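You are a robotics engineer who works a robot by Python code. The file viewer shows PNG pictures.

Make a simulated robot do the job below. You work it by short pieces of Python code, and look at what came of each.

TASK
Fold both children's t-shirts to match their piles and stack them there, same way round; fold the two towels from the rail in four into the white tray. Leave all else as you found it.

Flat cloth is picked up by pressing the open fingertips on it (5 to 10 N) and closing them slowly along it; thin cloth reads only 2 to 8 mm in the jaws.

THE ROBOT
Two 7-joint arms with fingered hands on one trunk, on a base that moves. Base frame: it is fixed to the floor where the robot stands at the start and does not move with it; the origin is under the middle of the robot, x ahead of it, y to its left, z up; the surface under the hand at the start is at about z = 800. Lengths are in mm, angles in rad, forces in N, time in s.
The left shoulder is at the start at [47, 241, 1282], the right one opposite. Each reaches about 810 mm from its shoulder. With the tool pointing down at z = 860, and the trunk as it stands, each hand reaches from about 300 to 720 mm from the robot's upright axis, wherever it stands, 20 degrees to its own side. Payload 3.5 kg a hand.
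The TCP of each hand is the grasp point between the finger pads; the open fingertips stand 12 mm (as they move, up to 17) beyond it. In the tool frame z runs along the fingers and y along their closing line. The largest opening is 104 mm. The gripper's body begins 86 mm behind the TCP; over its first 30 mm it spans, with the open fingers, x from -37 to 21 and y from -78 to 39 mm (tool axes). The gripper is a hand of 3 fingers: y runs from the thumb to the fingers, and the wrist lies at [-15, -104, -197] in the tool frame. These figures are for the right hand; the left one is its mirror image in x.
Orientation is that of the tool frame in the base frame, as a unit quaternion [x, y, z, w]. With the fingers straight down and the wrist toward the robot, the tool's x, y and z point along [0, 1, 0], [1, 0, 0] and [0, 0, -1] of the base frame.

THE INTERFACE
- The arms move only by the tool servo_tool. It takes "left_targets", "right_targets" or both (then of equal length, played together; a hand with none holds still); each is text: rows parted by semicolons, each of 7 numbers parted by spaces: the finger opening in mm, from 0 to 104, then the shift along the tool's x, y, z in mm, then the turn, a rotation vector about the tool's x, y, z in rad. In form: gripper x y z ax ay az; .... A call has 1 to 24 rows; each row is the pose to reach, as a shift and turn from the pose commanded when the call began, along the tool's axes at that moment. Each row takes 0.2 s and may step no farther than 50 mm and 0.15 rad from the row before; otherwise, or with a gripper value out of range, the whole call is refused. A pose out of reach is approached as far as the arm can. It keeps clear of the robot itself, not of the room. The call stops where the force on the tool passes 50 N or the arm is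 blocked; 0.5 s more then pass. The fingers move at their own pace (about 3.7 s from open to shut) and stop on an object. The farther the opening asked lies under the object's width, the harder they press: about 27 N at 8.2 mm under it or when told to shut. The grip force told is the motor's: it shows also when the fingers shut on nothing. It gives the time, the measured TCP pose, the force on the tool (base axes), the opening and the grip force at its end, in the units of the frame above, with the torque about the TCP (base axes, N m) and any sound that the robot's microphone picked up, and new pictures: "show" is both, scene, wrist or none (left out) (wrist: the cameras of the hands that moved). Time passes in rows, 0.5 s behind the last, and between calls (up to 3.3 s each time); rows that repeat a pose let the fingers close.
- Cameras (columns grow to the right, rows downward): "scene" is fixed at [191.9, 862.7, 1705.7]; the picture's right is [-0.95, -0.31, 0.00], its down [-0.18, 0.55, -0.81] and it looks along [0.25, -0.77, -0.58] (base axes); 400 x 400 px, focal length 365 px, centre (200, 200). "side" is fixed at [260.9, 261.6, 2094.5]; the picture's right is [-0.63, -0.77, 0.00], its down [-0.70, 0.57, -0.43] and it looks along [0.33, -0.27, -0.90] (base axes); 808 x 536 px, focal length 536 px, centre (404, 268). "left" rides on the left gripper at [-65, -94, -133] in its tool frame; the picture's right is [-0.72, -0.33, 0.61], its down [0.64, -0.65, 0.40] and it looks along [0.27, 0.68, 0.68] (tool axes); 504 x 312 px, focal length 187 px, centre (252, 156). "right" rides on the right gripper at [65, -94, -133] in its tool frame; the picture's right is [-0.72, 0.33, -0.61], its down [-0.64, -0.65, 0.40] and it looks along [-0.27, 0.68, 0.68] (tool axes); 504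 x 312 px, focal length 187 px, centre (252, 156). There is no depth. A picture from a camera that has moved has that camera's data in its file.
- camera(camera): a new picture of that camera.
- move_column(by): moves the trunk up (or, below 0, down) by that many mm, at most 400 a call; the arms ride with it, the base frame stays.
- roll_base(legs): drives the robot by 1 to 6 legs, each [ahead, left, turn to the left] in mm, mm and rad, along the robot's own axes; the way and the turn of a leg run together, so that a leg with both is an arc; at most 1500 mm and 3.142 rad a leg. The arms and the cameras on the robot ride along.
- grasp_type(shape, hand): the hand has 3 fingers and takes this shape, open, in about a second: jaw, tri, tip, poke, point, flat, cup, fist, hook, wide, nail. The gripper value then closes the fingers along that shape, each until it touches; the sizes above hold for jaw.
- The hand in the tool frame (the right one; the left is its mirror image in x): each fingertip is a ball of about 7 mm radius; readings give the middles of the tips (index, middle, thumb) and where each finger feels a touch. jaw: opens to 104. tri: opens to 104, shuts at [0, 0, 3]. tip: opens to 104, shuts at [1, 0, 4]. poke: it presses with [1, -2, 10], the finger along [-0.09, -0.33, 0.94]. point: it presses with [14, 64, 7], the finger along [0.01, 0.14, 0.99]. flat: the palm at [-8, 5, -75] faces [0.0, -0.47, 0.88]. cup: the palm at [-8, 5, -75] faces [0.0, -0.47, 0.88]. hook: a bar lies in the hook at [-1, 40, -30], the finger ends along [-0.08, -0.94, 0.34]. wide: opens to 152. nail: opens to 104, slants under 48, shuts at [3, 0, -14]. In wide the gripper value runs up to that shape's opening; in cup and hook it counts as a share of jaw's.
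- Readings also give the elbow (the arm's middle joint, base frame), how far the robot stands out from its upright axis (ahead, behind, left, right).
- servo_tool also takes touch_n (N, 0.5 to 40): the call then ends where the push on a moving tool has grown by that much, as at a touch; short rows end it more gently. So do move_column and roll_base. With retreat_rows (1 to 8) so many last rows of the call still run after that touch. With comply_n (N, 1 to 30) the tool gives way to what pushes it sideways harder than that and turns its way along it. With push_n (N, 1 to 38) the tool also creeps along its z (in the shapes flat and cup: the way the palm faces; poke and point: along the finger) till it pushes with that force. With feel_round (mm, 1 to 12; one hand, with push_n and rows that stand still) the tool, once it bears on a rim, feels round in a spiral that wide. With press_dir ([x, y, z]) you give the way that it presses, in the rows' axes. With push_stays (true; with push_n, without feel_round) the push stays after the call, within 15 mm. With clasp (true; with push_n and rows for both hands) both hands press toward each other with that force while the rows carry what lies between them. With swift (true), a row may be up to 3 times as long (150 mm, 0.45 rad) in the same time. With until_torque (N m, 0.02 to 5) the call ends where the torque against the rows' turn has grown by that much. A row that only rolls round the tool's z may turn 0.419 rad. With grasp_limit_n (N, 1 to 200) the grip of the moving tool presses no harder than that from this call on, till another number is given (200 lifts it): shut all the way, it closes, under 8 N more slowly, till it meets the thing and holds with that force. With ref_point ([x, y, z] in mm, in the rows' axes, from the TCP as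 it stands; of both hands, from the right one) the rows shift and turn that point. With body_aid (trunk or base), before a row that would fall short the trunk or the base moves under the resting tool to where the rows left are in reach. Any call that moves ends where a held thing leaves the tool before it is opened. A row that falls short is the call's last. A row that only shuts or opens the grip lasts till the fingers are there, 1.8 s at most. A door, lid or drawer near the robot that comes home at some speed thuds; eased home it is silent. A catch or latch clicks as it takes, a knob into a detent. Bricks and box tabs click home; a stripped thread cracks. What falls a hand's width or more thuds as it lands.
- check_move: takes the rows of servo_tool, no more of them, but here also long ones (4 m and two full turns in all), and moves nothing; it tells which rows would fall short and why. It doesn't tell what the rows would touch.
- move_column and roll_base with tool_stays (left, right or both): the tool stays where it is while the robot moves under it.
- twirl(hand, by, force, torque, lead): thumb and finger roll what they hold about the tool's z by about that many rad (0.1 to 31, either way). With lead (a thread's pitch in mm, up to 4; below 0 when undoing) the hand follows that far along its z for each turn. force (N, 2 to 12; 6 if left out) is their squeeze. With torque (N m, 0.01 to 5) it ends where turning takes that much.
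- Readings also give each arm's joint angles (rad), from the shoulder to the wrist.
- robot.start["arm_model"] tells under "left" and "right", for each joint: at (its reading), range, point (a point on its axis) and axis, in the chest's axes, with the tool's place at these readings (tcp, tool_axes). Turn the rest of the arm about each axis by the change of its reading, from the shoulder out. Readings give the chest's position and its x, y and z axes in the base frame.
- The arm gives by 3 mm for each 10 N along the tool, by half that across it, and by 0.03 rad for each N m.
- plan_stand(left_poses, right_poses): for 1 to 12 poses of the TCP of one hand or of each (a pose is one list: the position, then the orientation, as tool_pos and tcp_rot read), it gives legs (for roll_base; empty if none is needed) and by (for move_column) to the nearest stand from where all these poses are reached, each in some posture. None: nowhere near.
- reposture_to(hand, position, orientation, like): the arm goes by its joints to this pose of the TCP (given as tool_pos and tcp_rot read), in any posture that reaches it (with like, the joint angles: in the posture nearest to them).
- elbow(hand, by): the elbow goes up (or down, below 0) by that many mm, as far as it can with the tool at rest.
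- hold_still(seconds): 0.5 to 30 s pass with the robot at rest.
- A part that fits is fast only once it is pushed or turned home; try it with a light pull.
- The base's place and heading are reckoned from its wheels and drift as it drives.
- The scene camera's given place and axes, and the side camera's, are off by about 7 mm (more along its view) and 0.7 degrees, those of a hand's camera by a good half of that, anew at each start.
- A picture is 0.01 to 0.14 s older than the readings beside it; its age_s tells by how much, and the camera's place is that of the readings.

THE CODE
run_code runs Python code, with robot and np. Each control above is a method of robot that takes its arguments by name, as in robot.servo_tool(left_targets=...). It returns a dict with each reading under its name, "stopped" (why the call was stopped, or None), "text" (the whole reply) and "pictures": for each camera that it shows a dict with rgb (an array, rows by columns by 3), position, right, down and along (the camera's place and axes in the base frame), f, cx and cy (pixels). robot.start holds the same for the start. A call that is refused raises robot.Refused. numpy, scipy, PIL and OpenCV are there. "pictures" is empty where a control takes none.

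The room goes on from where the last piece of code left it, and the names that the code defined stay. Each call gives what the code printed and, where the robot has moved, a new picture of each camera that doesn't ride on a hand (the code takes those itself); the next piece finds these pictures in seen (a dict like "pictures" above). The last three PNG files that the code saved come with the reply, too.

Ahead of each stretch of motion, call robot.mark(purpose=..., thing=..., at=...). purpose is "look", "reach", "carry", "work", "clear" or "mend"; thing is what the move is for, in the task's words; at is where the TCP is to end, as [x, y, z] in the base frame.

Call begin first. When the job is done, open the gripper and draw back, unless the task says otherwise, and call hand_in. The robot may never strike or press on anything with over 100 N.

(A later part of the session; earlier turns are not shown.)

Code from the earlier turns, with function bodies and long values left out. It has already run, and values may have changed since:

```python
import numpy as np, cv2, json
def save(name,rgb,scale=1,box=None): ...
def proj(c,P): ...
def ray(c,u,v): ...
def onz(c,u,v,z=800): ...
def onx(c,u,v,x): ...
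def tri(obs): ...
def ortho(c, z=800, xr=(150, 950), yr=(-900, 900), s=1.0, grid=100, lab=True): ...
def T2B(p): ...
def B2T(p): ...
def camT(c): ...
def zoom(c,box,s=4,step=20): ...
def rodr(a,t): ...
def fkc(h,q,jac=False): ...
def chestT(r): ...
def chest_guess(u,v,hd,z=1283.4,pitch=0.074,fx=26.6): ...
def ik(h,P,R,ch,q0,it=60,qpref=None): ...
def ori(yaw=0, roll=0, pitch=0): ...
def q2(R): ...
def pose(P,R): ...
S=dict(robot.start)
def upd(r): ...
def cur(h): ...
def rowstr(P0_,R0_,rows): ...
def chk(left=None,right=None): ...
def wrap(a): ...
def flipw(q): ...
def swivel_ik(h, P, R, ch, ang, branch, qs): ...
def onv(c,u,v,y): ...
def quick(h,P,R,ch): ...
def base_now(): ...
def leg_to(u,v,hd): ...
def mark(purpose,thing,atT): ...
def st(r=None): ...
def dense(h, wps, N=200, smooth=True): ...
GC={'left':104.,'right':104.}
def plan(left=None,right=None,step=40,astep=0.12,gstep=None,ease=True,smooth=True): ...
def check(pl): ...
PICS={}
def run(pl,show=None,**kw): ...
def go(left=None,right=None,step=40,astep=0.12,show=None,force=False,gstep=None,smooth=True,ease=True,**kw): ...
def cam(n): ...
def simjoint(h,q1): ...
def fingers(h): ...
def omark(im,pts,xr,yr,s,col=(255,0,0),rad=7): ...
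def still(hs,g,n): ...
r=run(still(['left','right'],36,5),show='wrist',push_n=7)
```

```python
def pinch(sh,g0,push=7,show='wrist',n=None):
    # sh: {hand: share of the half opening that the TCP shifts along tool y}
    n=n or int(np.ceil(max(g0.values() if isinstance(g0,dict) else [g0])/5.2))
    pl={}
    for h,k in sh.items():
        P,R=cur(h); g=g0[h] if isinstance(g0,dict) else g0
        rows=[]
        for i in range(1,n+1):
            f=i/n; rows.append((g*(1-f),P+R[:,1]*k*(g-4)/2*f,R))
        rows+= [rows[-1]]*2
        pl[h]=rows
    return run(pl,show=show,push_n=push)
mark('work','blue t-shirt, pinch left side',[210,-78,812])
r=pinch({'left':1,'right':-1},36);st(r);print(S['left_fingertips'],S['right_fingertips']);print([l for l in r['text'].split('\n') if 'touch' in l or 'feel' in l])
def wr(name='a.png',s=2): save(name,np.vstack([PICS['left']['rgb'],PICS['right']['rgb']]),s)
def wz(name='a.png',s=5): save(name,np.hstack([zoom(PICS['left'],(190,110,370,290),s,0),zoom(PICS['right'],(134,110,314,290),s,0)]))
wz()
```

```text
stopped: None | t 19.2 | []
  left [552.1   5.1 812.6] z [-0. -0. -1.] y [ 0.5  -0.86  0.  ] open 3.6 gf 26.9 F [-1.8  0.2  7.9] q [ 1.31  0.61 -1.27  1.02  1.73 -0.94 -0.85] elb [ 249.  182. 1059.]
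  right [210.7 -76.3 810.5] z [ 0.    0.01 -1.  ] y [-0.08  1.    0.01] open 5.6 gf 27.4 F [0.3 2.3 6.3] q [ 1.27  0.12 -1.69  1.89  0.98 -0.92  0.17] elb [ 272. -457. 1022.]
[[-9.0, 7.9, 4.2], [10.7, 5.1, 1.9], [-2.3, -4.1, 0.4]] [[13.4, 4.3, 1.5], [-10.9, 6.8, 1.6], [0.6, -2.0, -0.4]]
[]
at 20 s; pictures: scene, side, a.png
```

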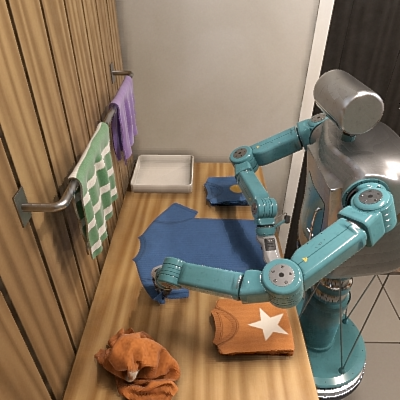

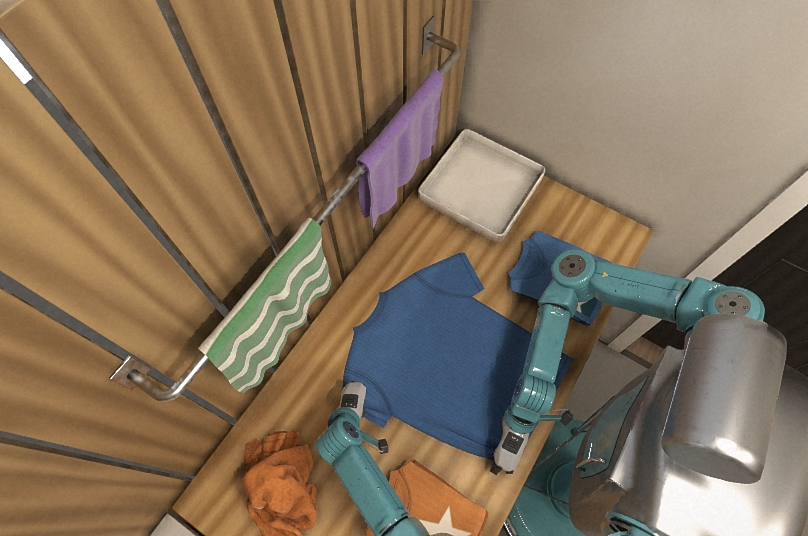

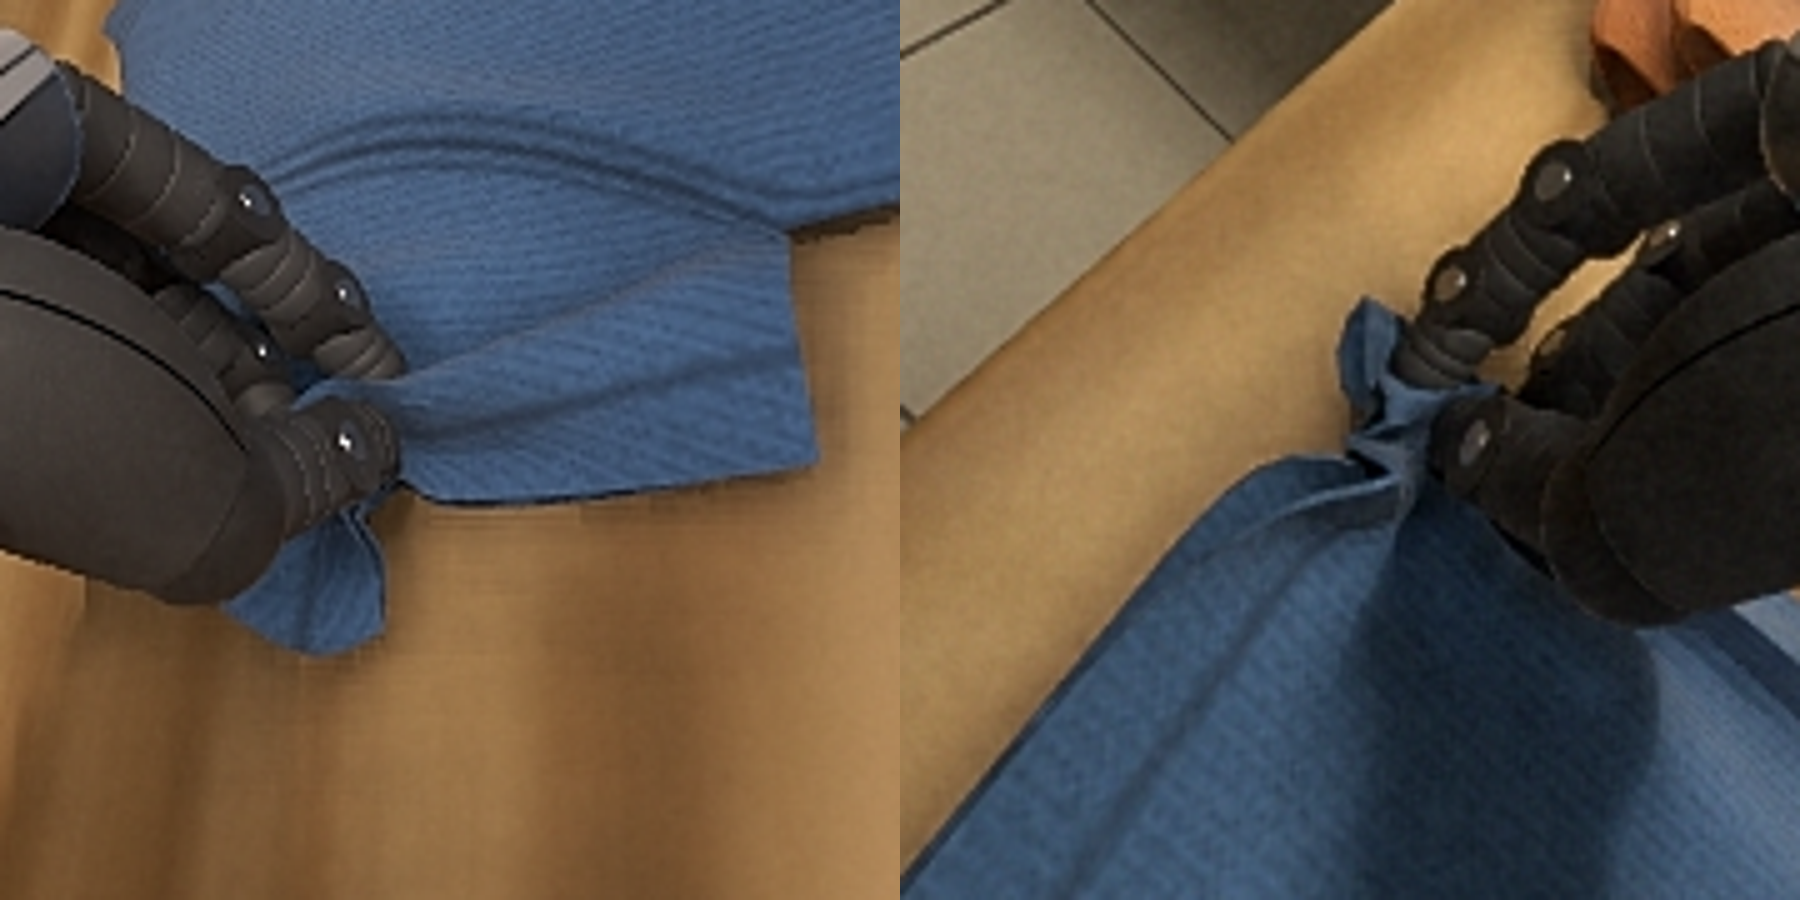

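```python
def top(name='a.png',z=802,xr=(120,790),yr=(-680,300),s=1.5,cams=('side','scene'),fresh=True,stack='v'):
    ims=[]
    for c in cams:
        p=cam(c) if fresh else PICS[c]
        ims.append(ortho(p,z=z,xr=xr,yr=yr,s=s,grid=50))
    save(name,np.vstack(ims) if stack=='v' else np.hstack(ims))
top(yr=(-560,160),s=1.25,stack='h')
top('b.png',cams=('left','right'),yr=(-560,160),s=1.25,stack='h')
```

```text
at 20 s; pictures: a.png, b.png
```

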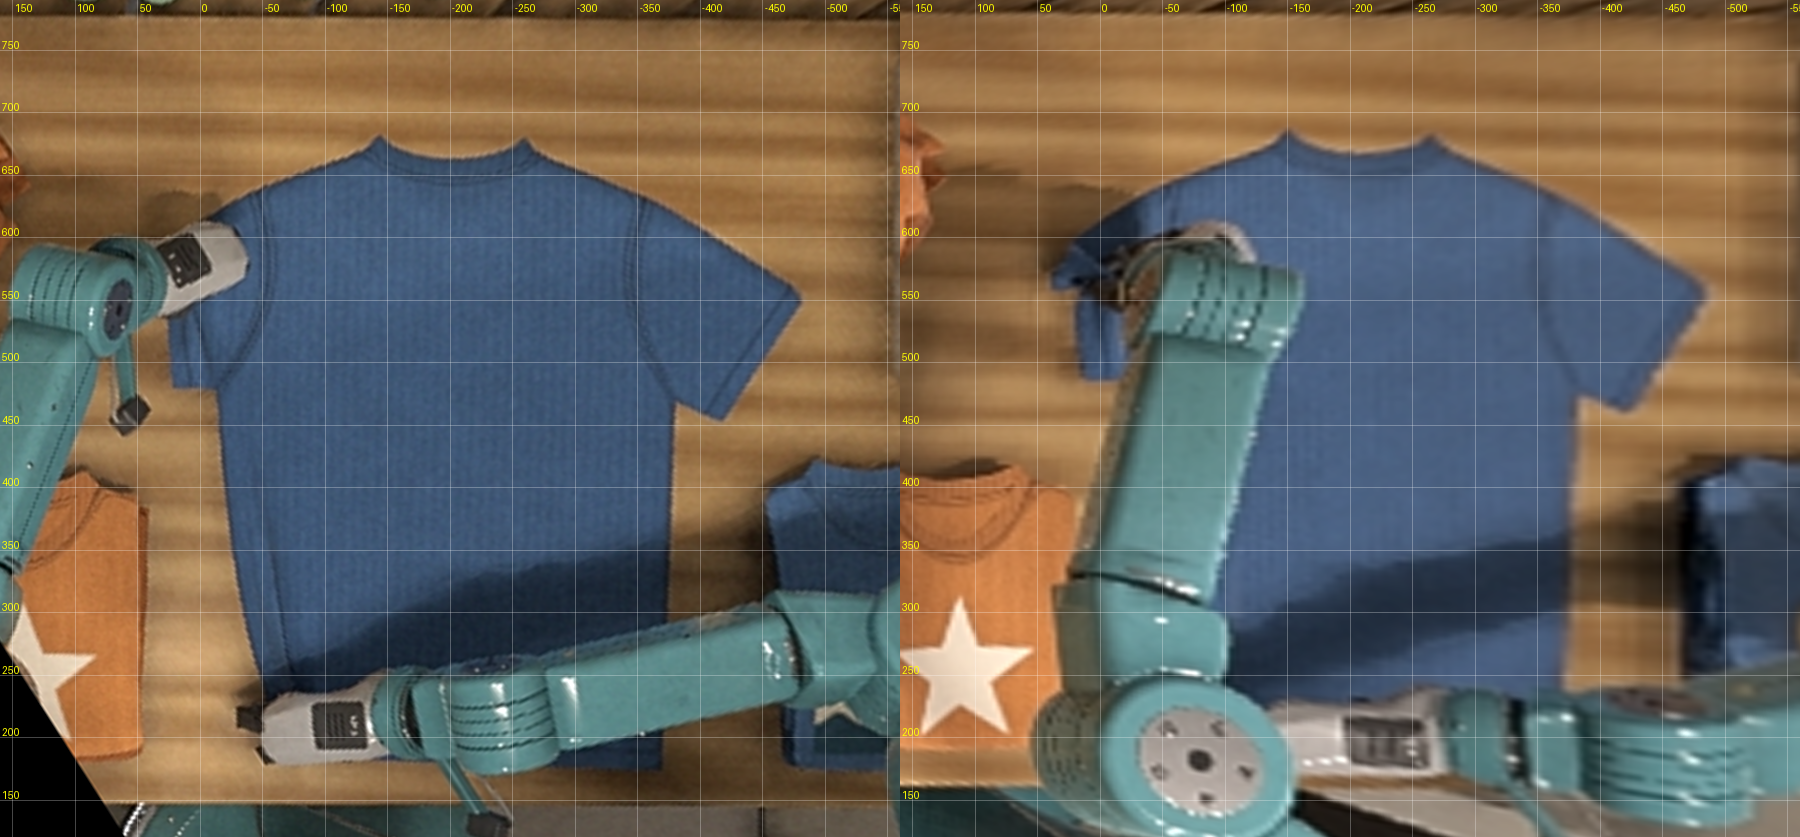

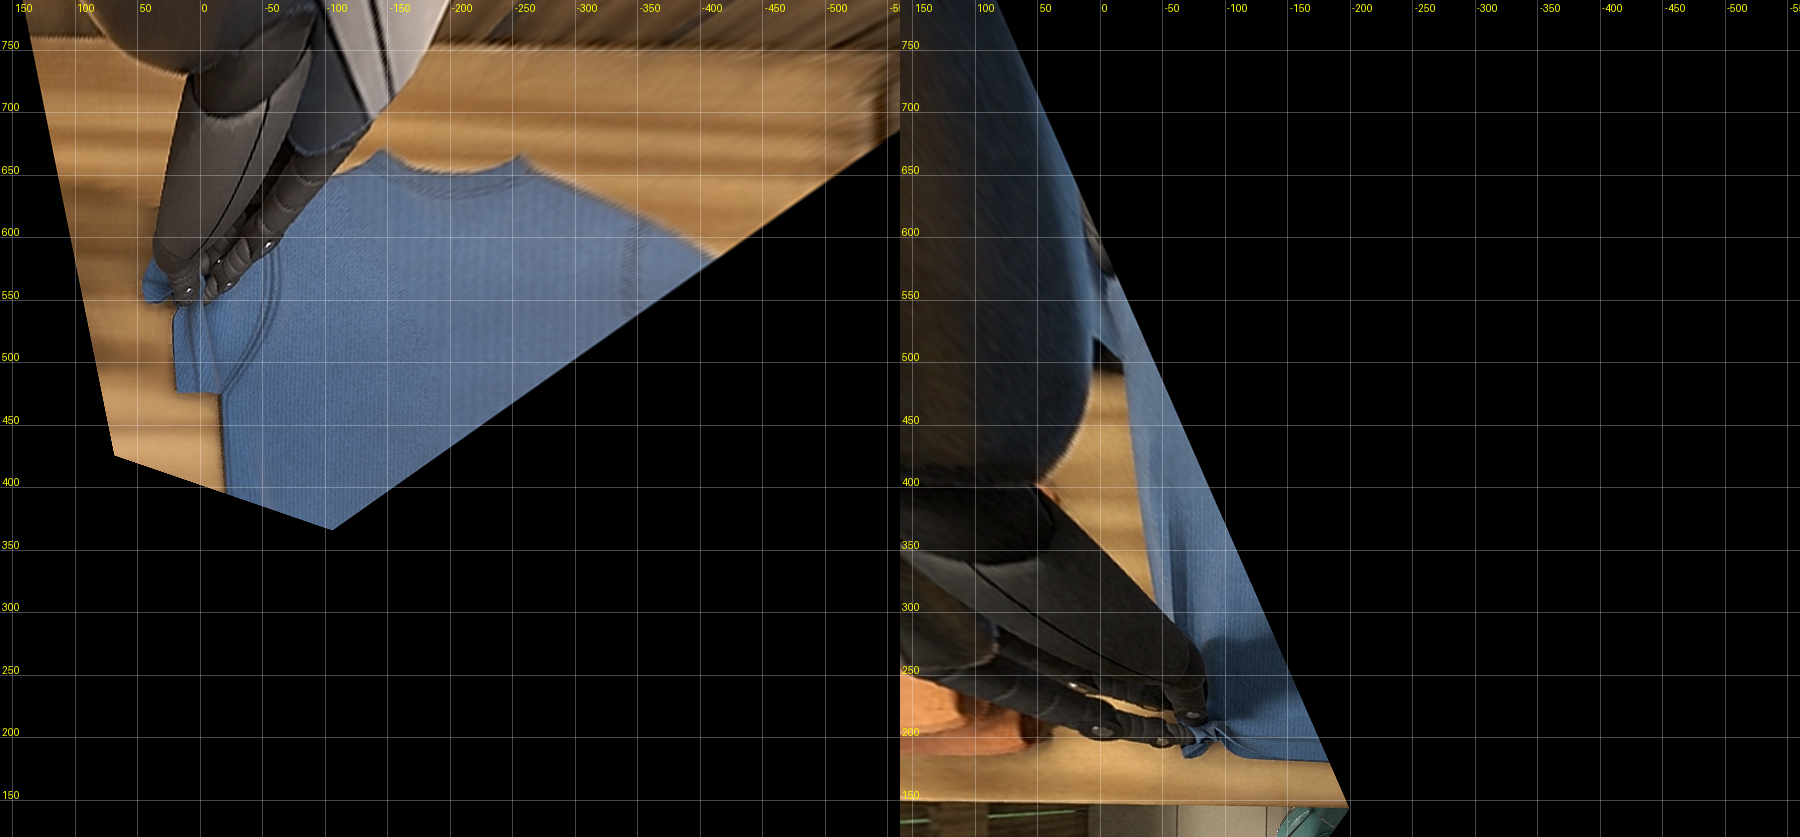

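```python
pL,_=cur('left');pR,_=cur('right')
def arc(p0,p1,hgt,o0,o1,n=6,g=0,a0=0):
    out=[];p0=np.array(p0,float);p1=np.array(p1,float);o0=np.array(o0,float);o1=np.array(o1,float)
    for i in range(1,n+1):
        a=np.pi*i/n; f=(1-np.cos(a))/2; f=0.75*f+0.25*i/n
        P=p0+(p1-p0)*f; P[2]+=hgt*np.sin(a)
        out.append((g,P,ori(*(o0+(o1-o0)*i/n))))
    return out
for oL in[(-90,20,-20),(-85,20,-10),(-80,15,-10),(-80,15,0)]:
    Lw=arc(pL,[550,-212,826],85,(-60,0,0),oL);Rw=arc(pR,[210,-122,826],22,(95,0,0),(92,0,30))
    print(oL,check(plan(left=Lw,right=Rw,step=22,astep=.08)))
```

```text
(-90, 20, -20) every row is in reach
(-85, 20, -10) every row is in reach
(-80, 15, -10) every row is in reach
(-80, 15, 0) every row is in reach
at 20 s; pictures: scene, side
```

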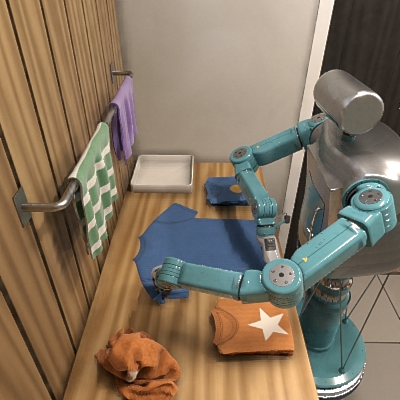

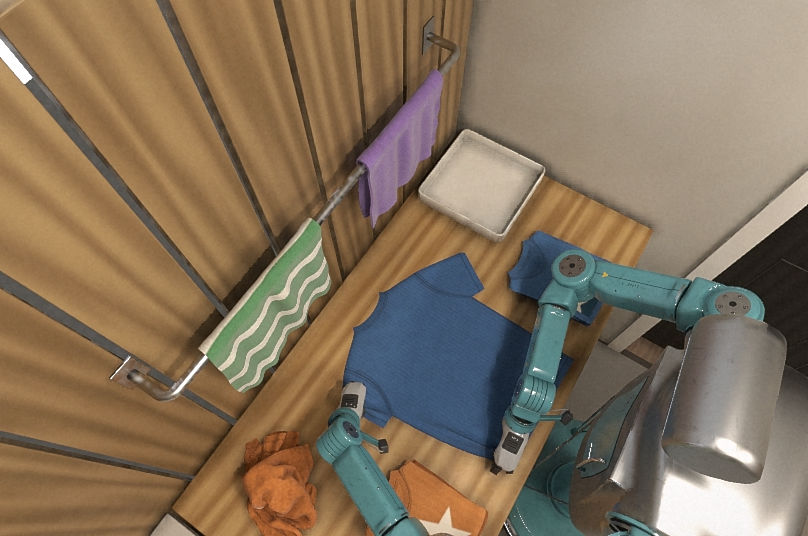

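```python
mark('work','blue t-shirt, fold left side in',[550,-212,826])
Lw=arc(pL,[550,-212,828],85,(-60,0,0),(-90,20,-15));Rw=arc(pR,[210,-122,826],22,(95,0,0),(92,0,30))
r=go(left=Lw,right=Rw,step=22,astep=.08,show='wrist');st(r)
wr('b.png')
top(yr=(-560,160),s=1.25,stack='h')
```

```text
!! left off by 4.6
stopped: None | t 23.1 | []
  left [ 550.1 -211.3  823.4] z [ 0.33  0.26 -0.91] y [ 0.09 -0.96 -0.25] open 3.0 gf 27.3 F [0.8 0.7 3. ] q [ 1.46  0.11 -1.53  0.99  1.31 -0.92 -0.73] elb [ 298.   36. 1079.]
  right [ 210.8 -123.1  822.9] z [-0.02  0.5  -0.87] y [-0.03  0.87  0.5 ] open 0.2 gf 26.6 F [-0.3  1.1  0.2] q [ 1.09  0.56 -1.7   2.07  0.93 -0.28 -0.07] elb [ 216. -585.  996.]
at 23 s; pictures: scene, side, b.png, a.png
```

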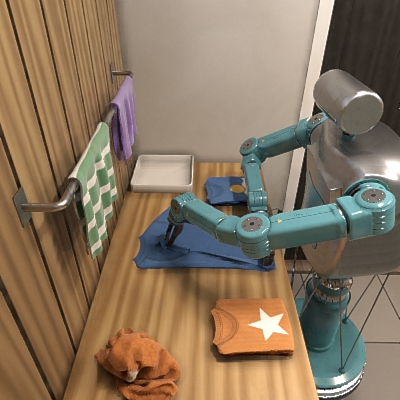

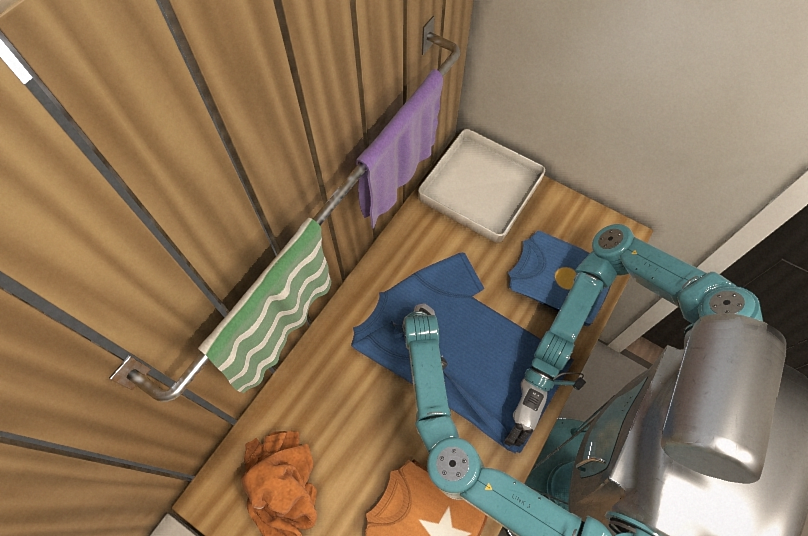

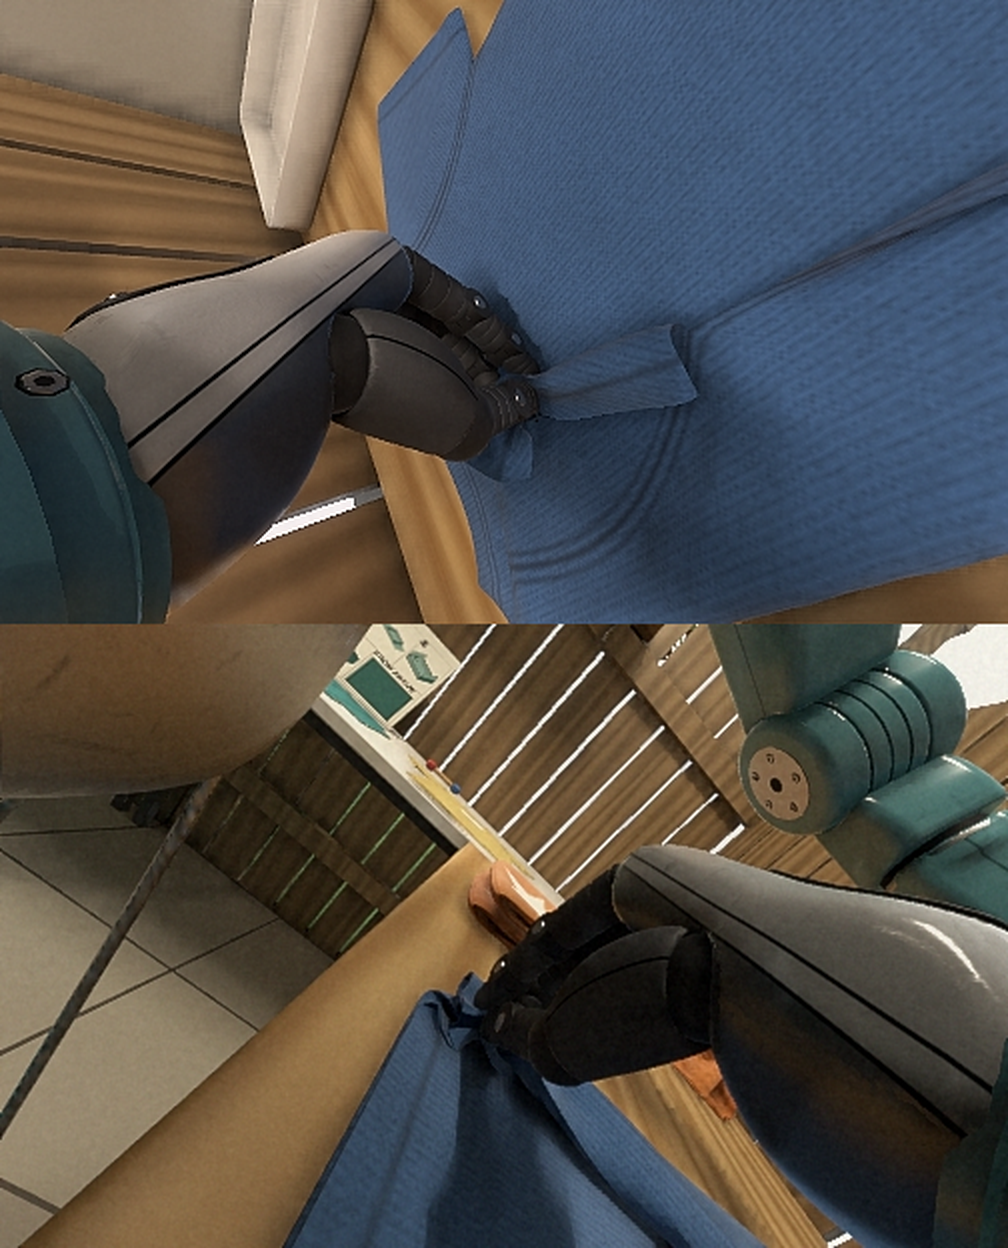

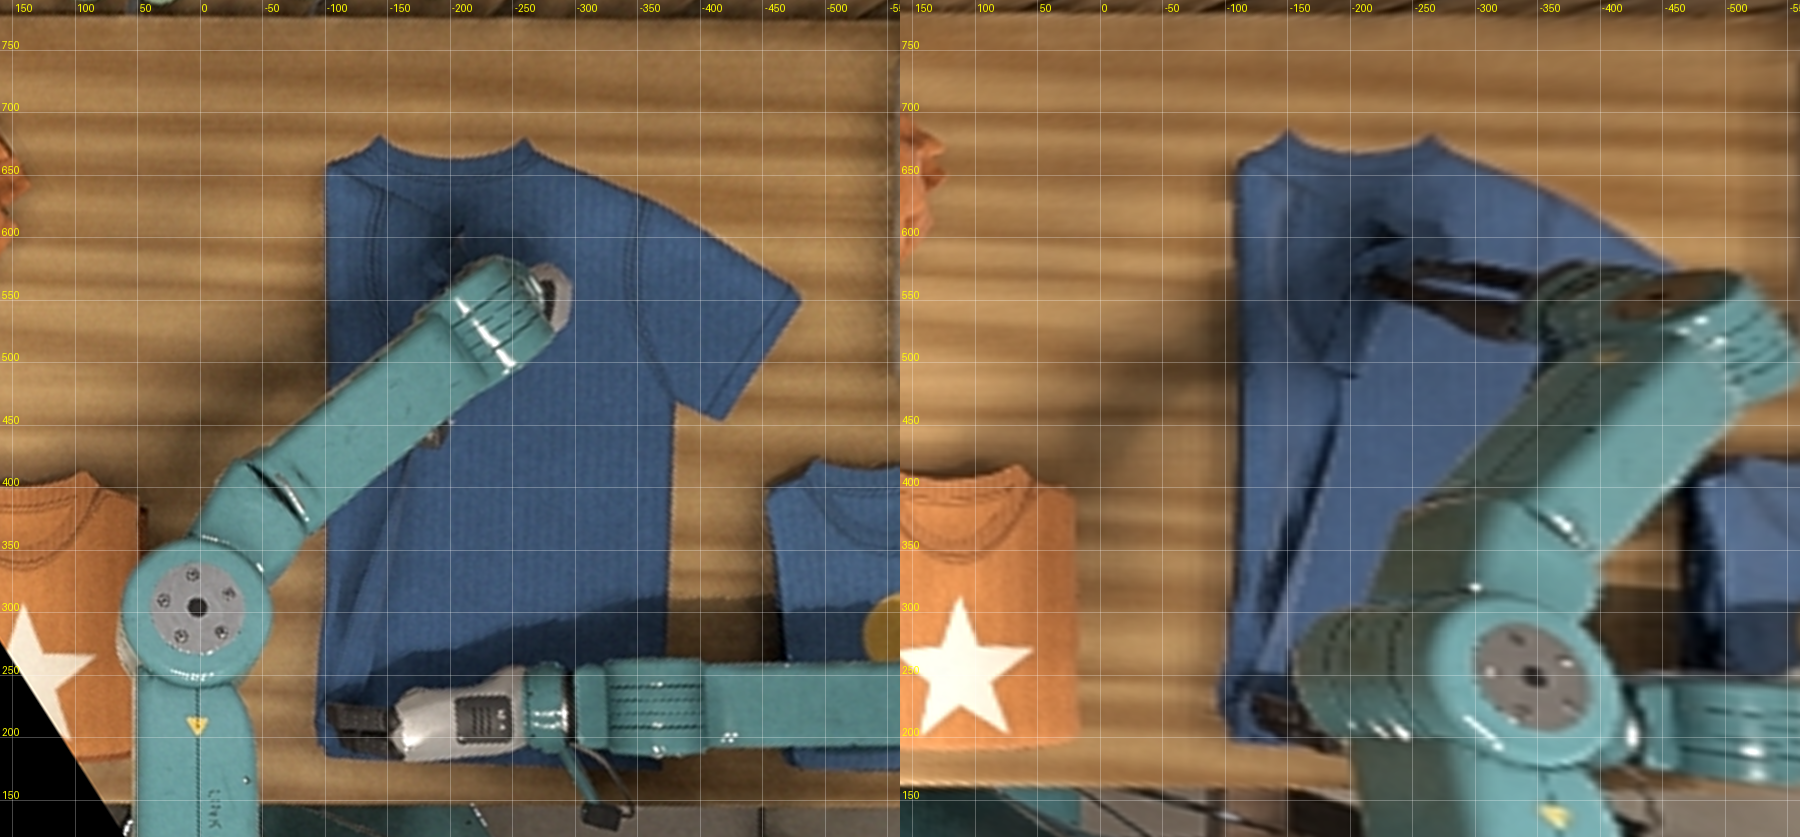

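```python
st();print(GC)
for h in('left','right'): print(h,fingers(h).round(1))
cam('left');cam('right');wz()
```

```text
  left [ 550.1 -211.3  823.4] z [ 0.33  0.26 -0.91] y [ 0.09 -0.96 -0.25] open 3.0 gf 27.3 F [0.8 0.7 3. ] q [ 1.46  0.11 -1.53  0.99  1.31 -0.92 -0.73] elb [ 298.   36. 1079.]
  right [ 210.8 -123.1  822.9] z [-0.02  0.5  -0.87] y [-0.03  0.87  0.5 ] open 0.2 gf 26.6 F [-0.3  1.1  0.2] q [ 1.09  0.56 -1.7   2.07  0.93 -0.28 -0.07] elb [ 216. -585.  996.]
{'left': 0.0, 'right': 0.0}
left [[ 543.9 -219.5  815.1]
 [ 561.8 -216.6  822.4]
 [ 549.3 -206.6  823.4]]
right [[ 204.5 -117.6  822.6]
 [ 220.4 -113.4  822.7]
 [ 212.5 -124.2  820.6]]
at 23 s; pictures: a.png
```

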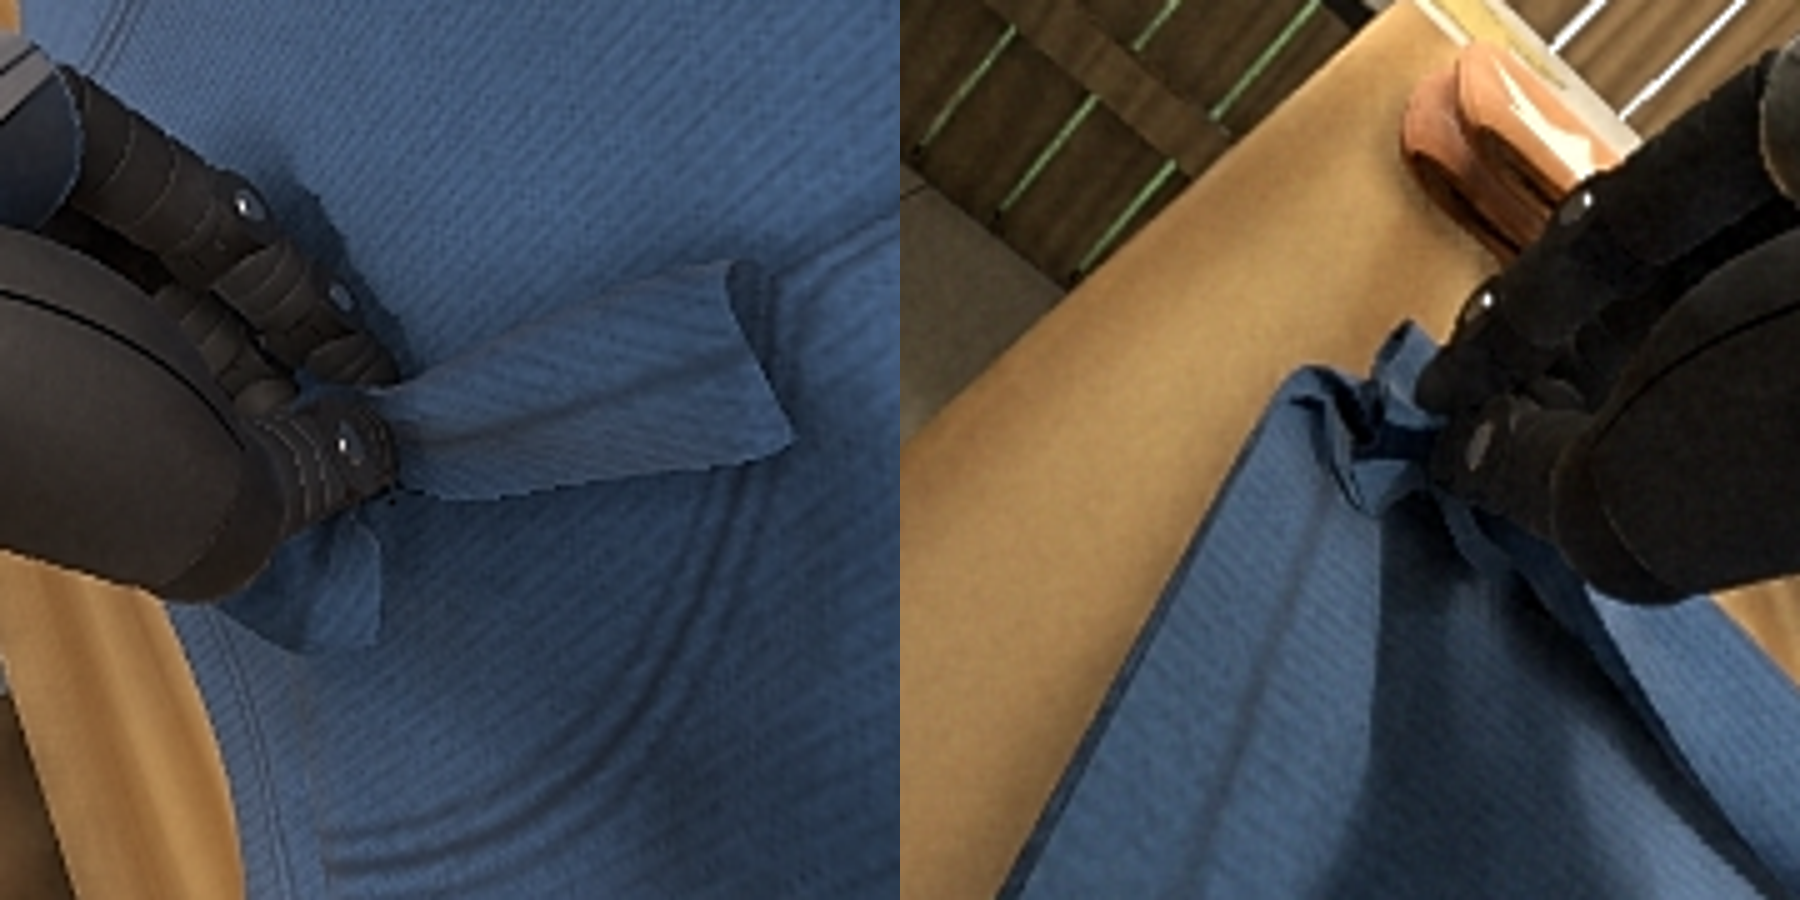

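```python
mark('clear','blue t-shirt, left side',[530,-285,880])
Lw=[(12,[550,-219,827],ori(-90,20,-15)),(24,[549,-236,827],ori(-86,20,-10)),(24,[545,-280,826],ori(-76,18,0)),(26,[515,-295,880],ori(-76,15,0))]
Rw=[(12,[210,-130,823],ori(92,0,28)),(24,[210,-144,822],ori(92,0,22)),(24,[210,-182,821],ori(92,0,15)),(26,[225,-215,875],ori(92,0,10))]
r=go(left=Lw,right=Rw,step=20,astep=.08,gstep=5.5,show='wrist');st(r)
wr('b.png')
top(yr=(-560,160),s=1.25,stack='h')
```

```text
stopped: None | t 25.9 | []
  left [ 515.4 -294.8  880.1] z [ 0.25  0.06 -0.97] y [ 0.24 -0.97  0.  ] open 27.2 gf 0.1 F [ 0.4 -0.3  0.9] q [ 1.48  0.1  -1.46  1.19  1.23 -0.87 -0.3 ] elb [ 300.   31. 1087.]
  right [ 224.6 -214.9  875.5] z [-0.01  0.17 -0.99] y [-0.03  0.99  0.17] open 24.0 gf 0.1 F [-0.4  0.4 -0.6] q [ 1.37  0.73 -1.63  2.33  1.17 -0.73  0.  ] elb [ 229. -629. 1071.]
at 26 s; pictures: scene, side, b.png, a.png
```

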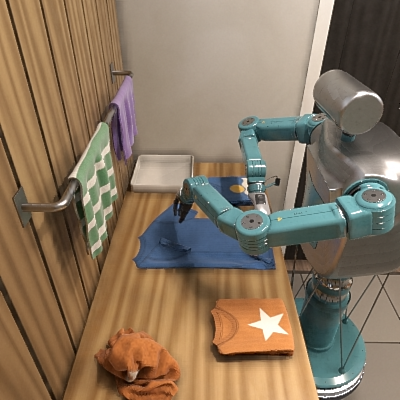

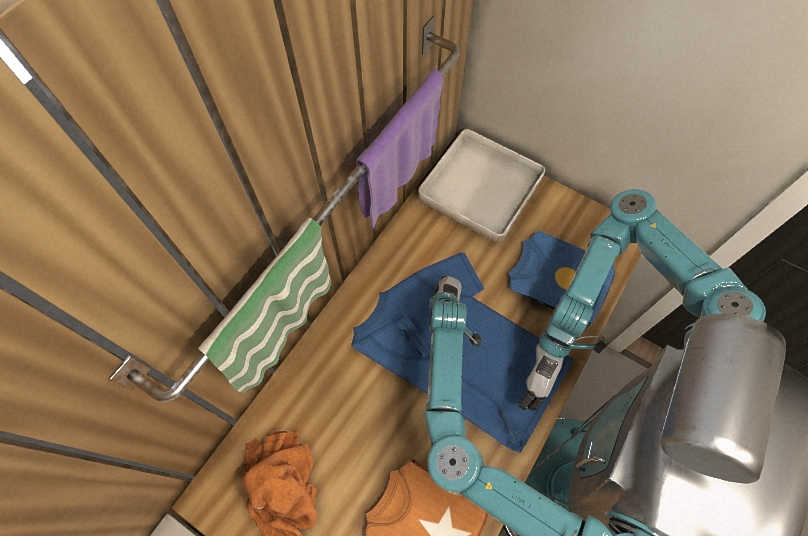

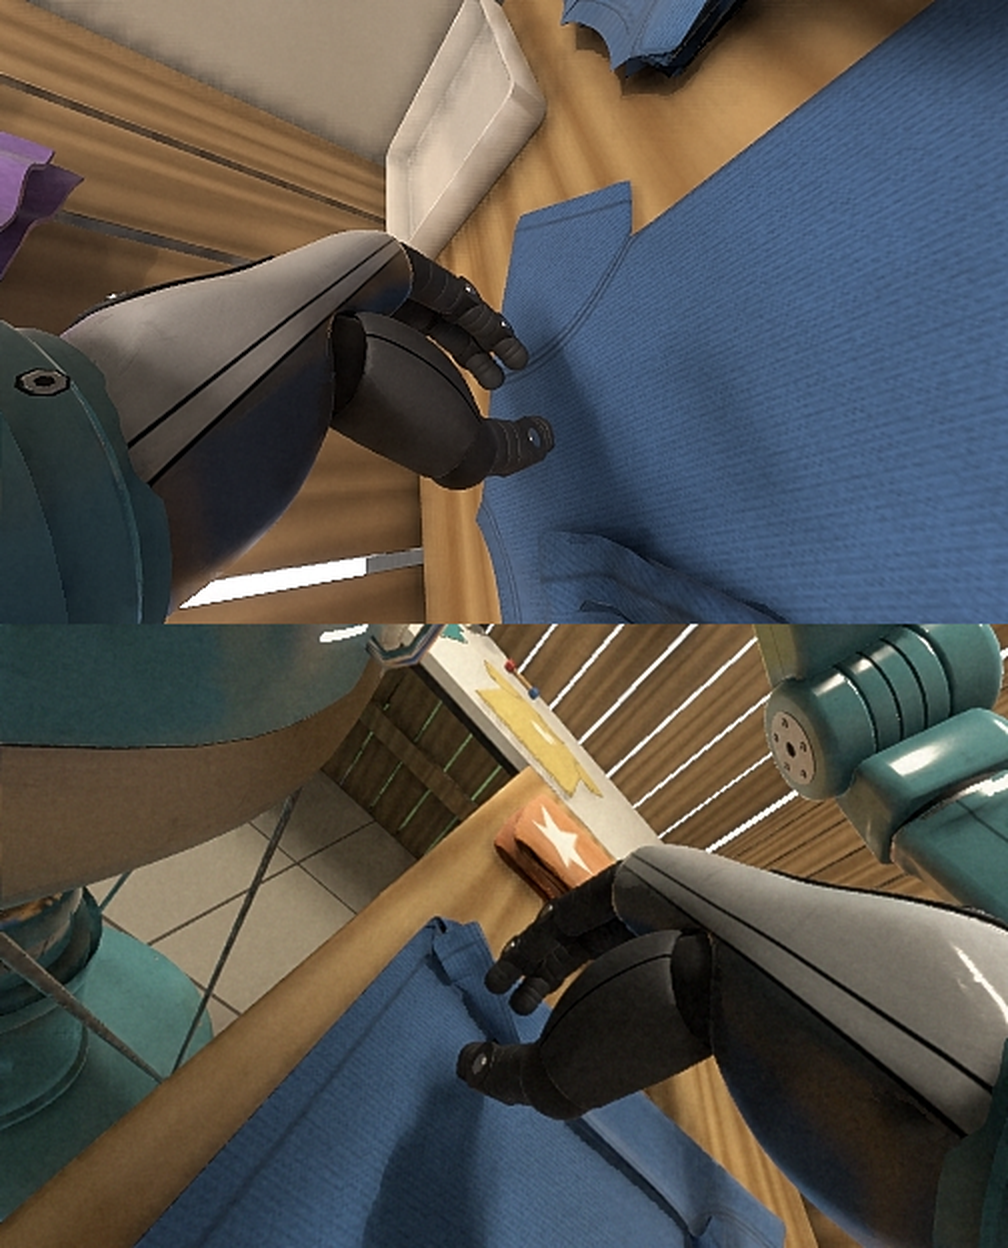

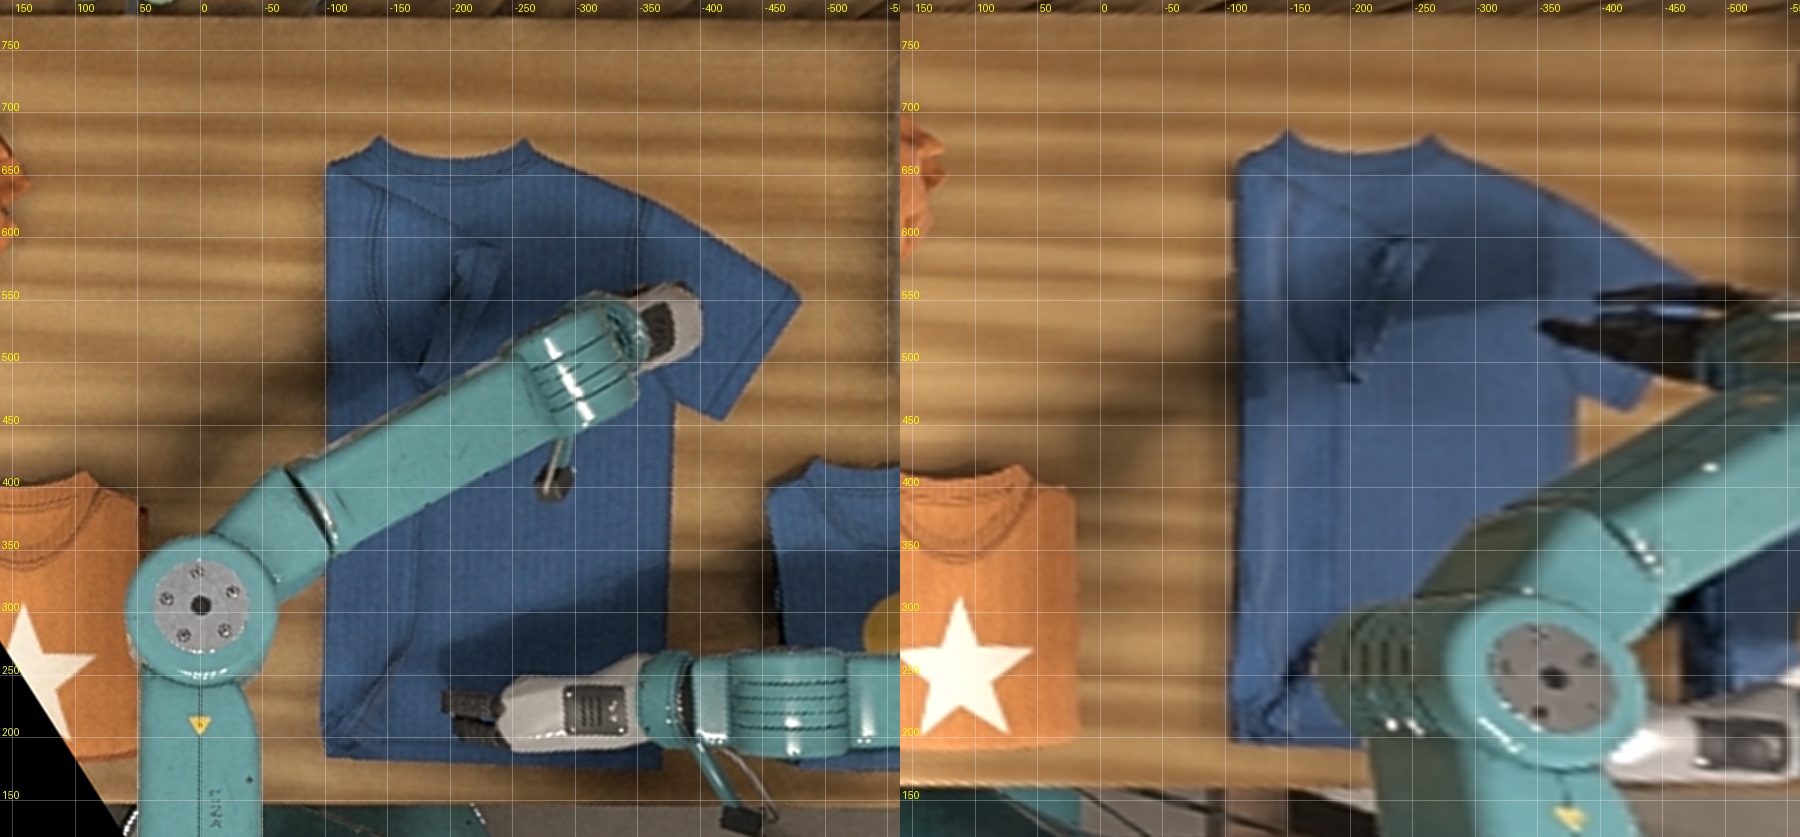

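```python
save('a.png',np.hstack([zoom(PICS['right'],(190,130,400,312),4.5,0),zoom(PICS['side'],(340,270,540,470),4.1,0)[:819]]))
kw=dict(xr=(160,330),yr=(-230,-60),s=5,grid=20)
save('b.png',np.hstack([ortho(PICS['right'],z=806,**kw),ortho(PICS['side'],z=806,**kw)]))
kw=dict(xr=(460,640),yr=(-310,-130),s=3.3,grid=20)
save('c.png',np.hstack([ortho(PICS[c],z=808,**kw) for c in('left','side','scene')]))
```

```text
at 26 s; pictures: a.png, b.png, c.png
```

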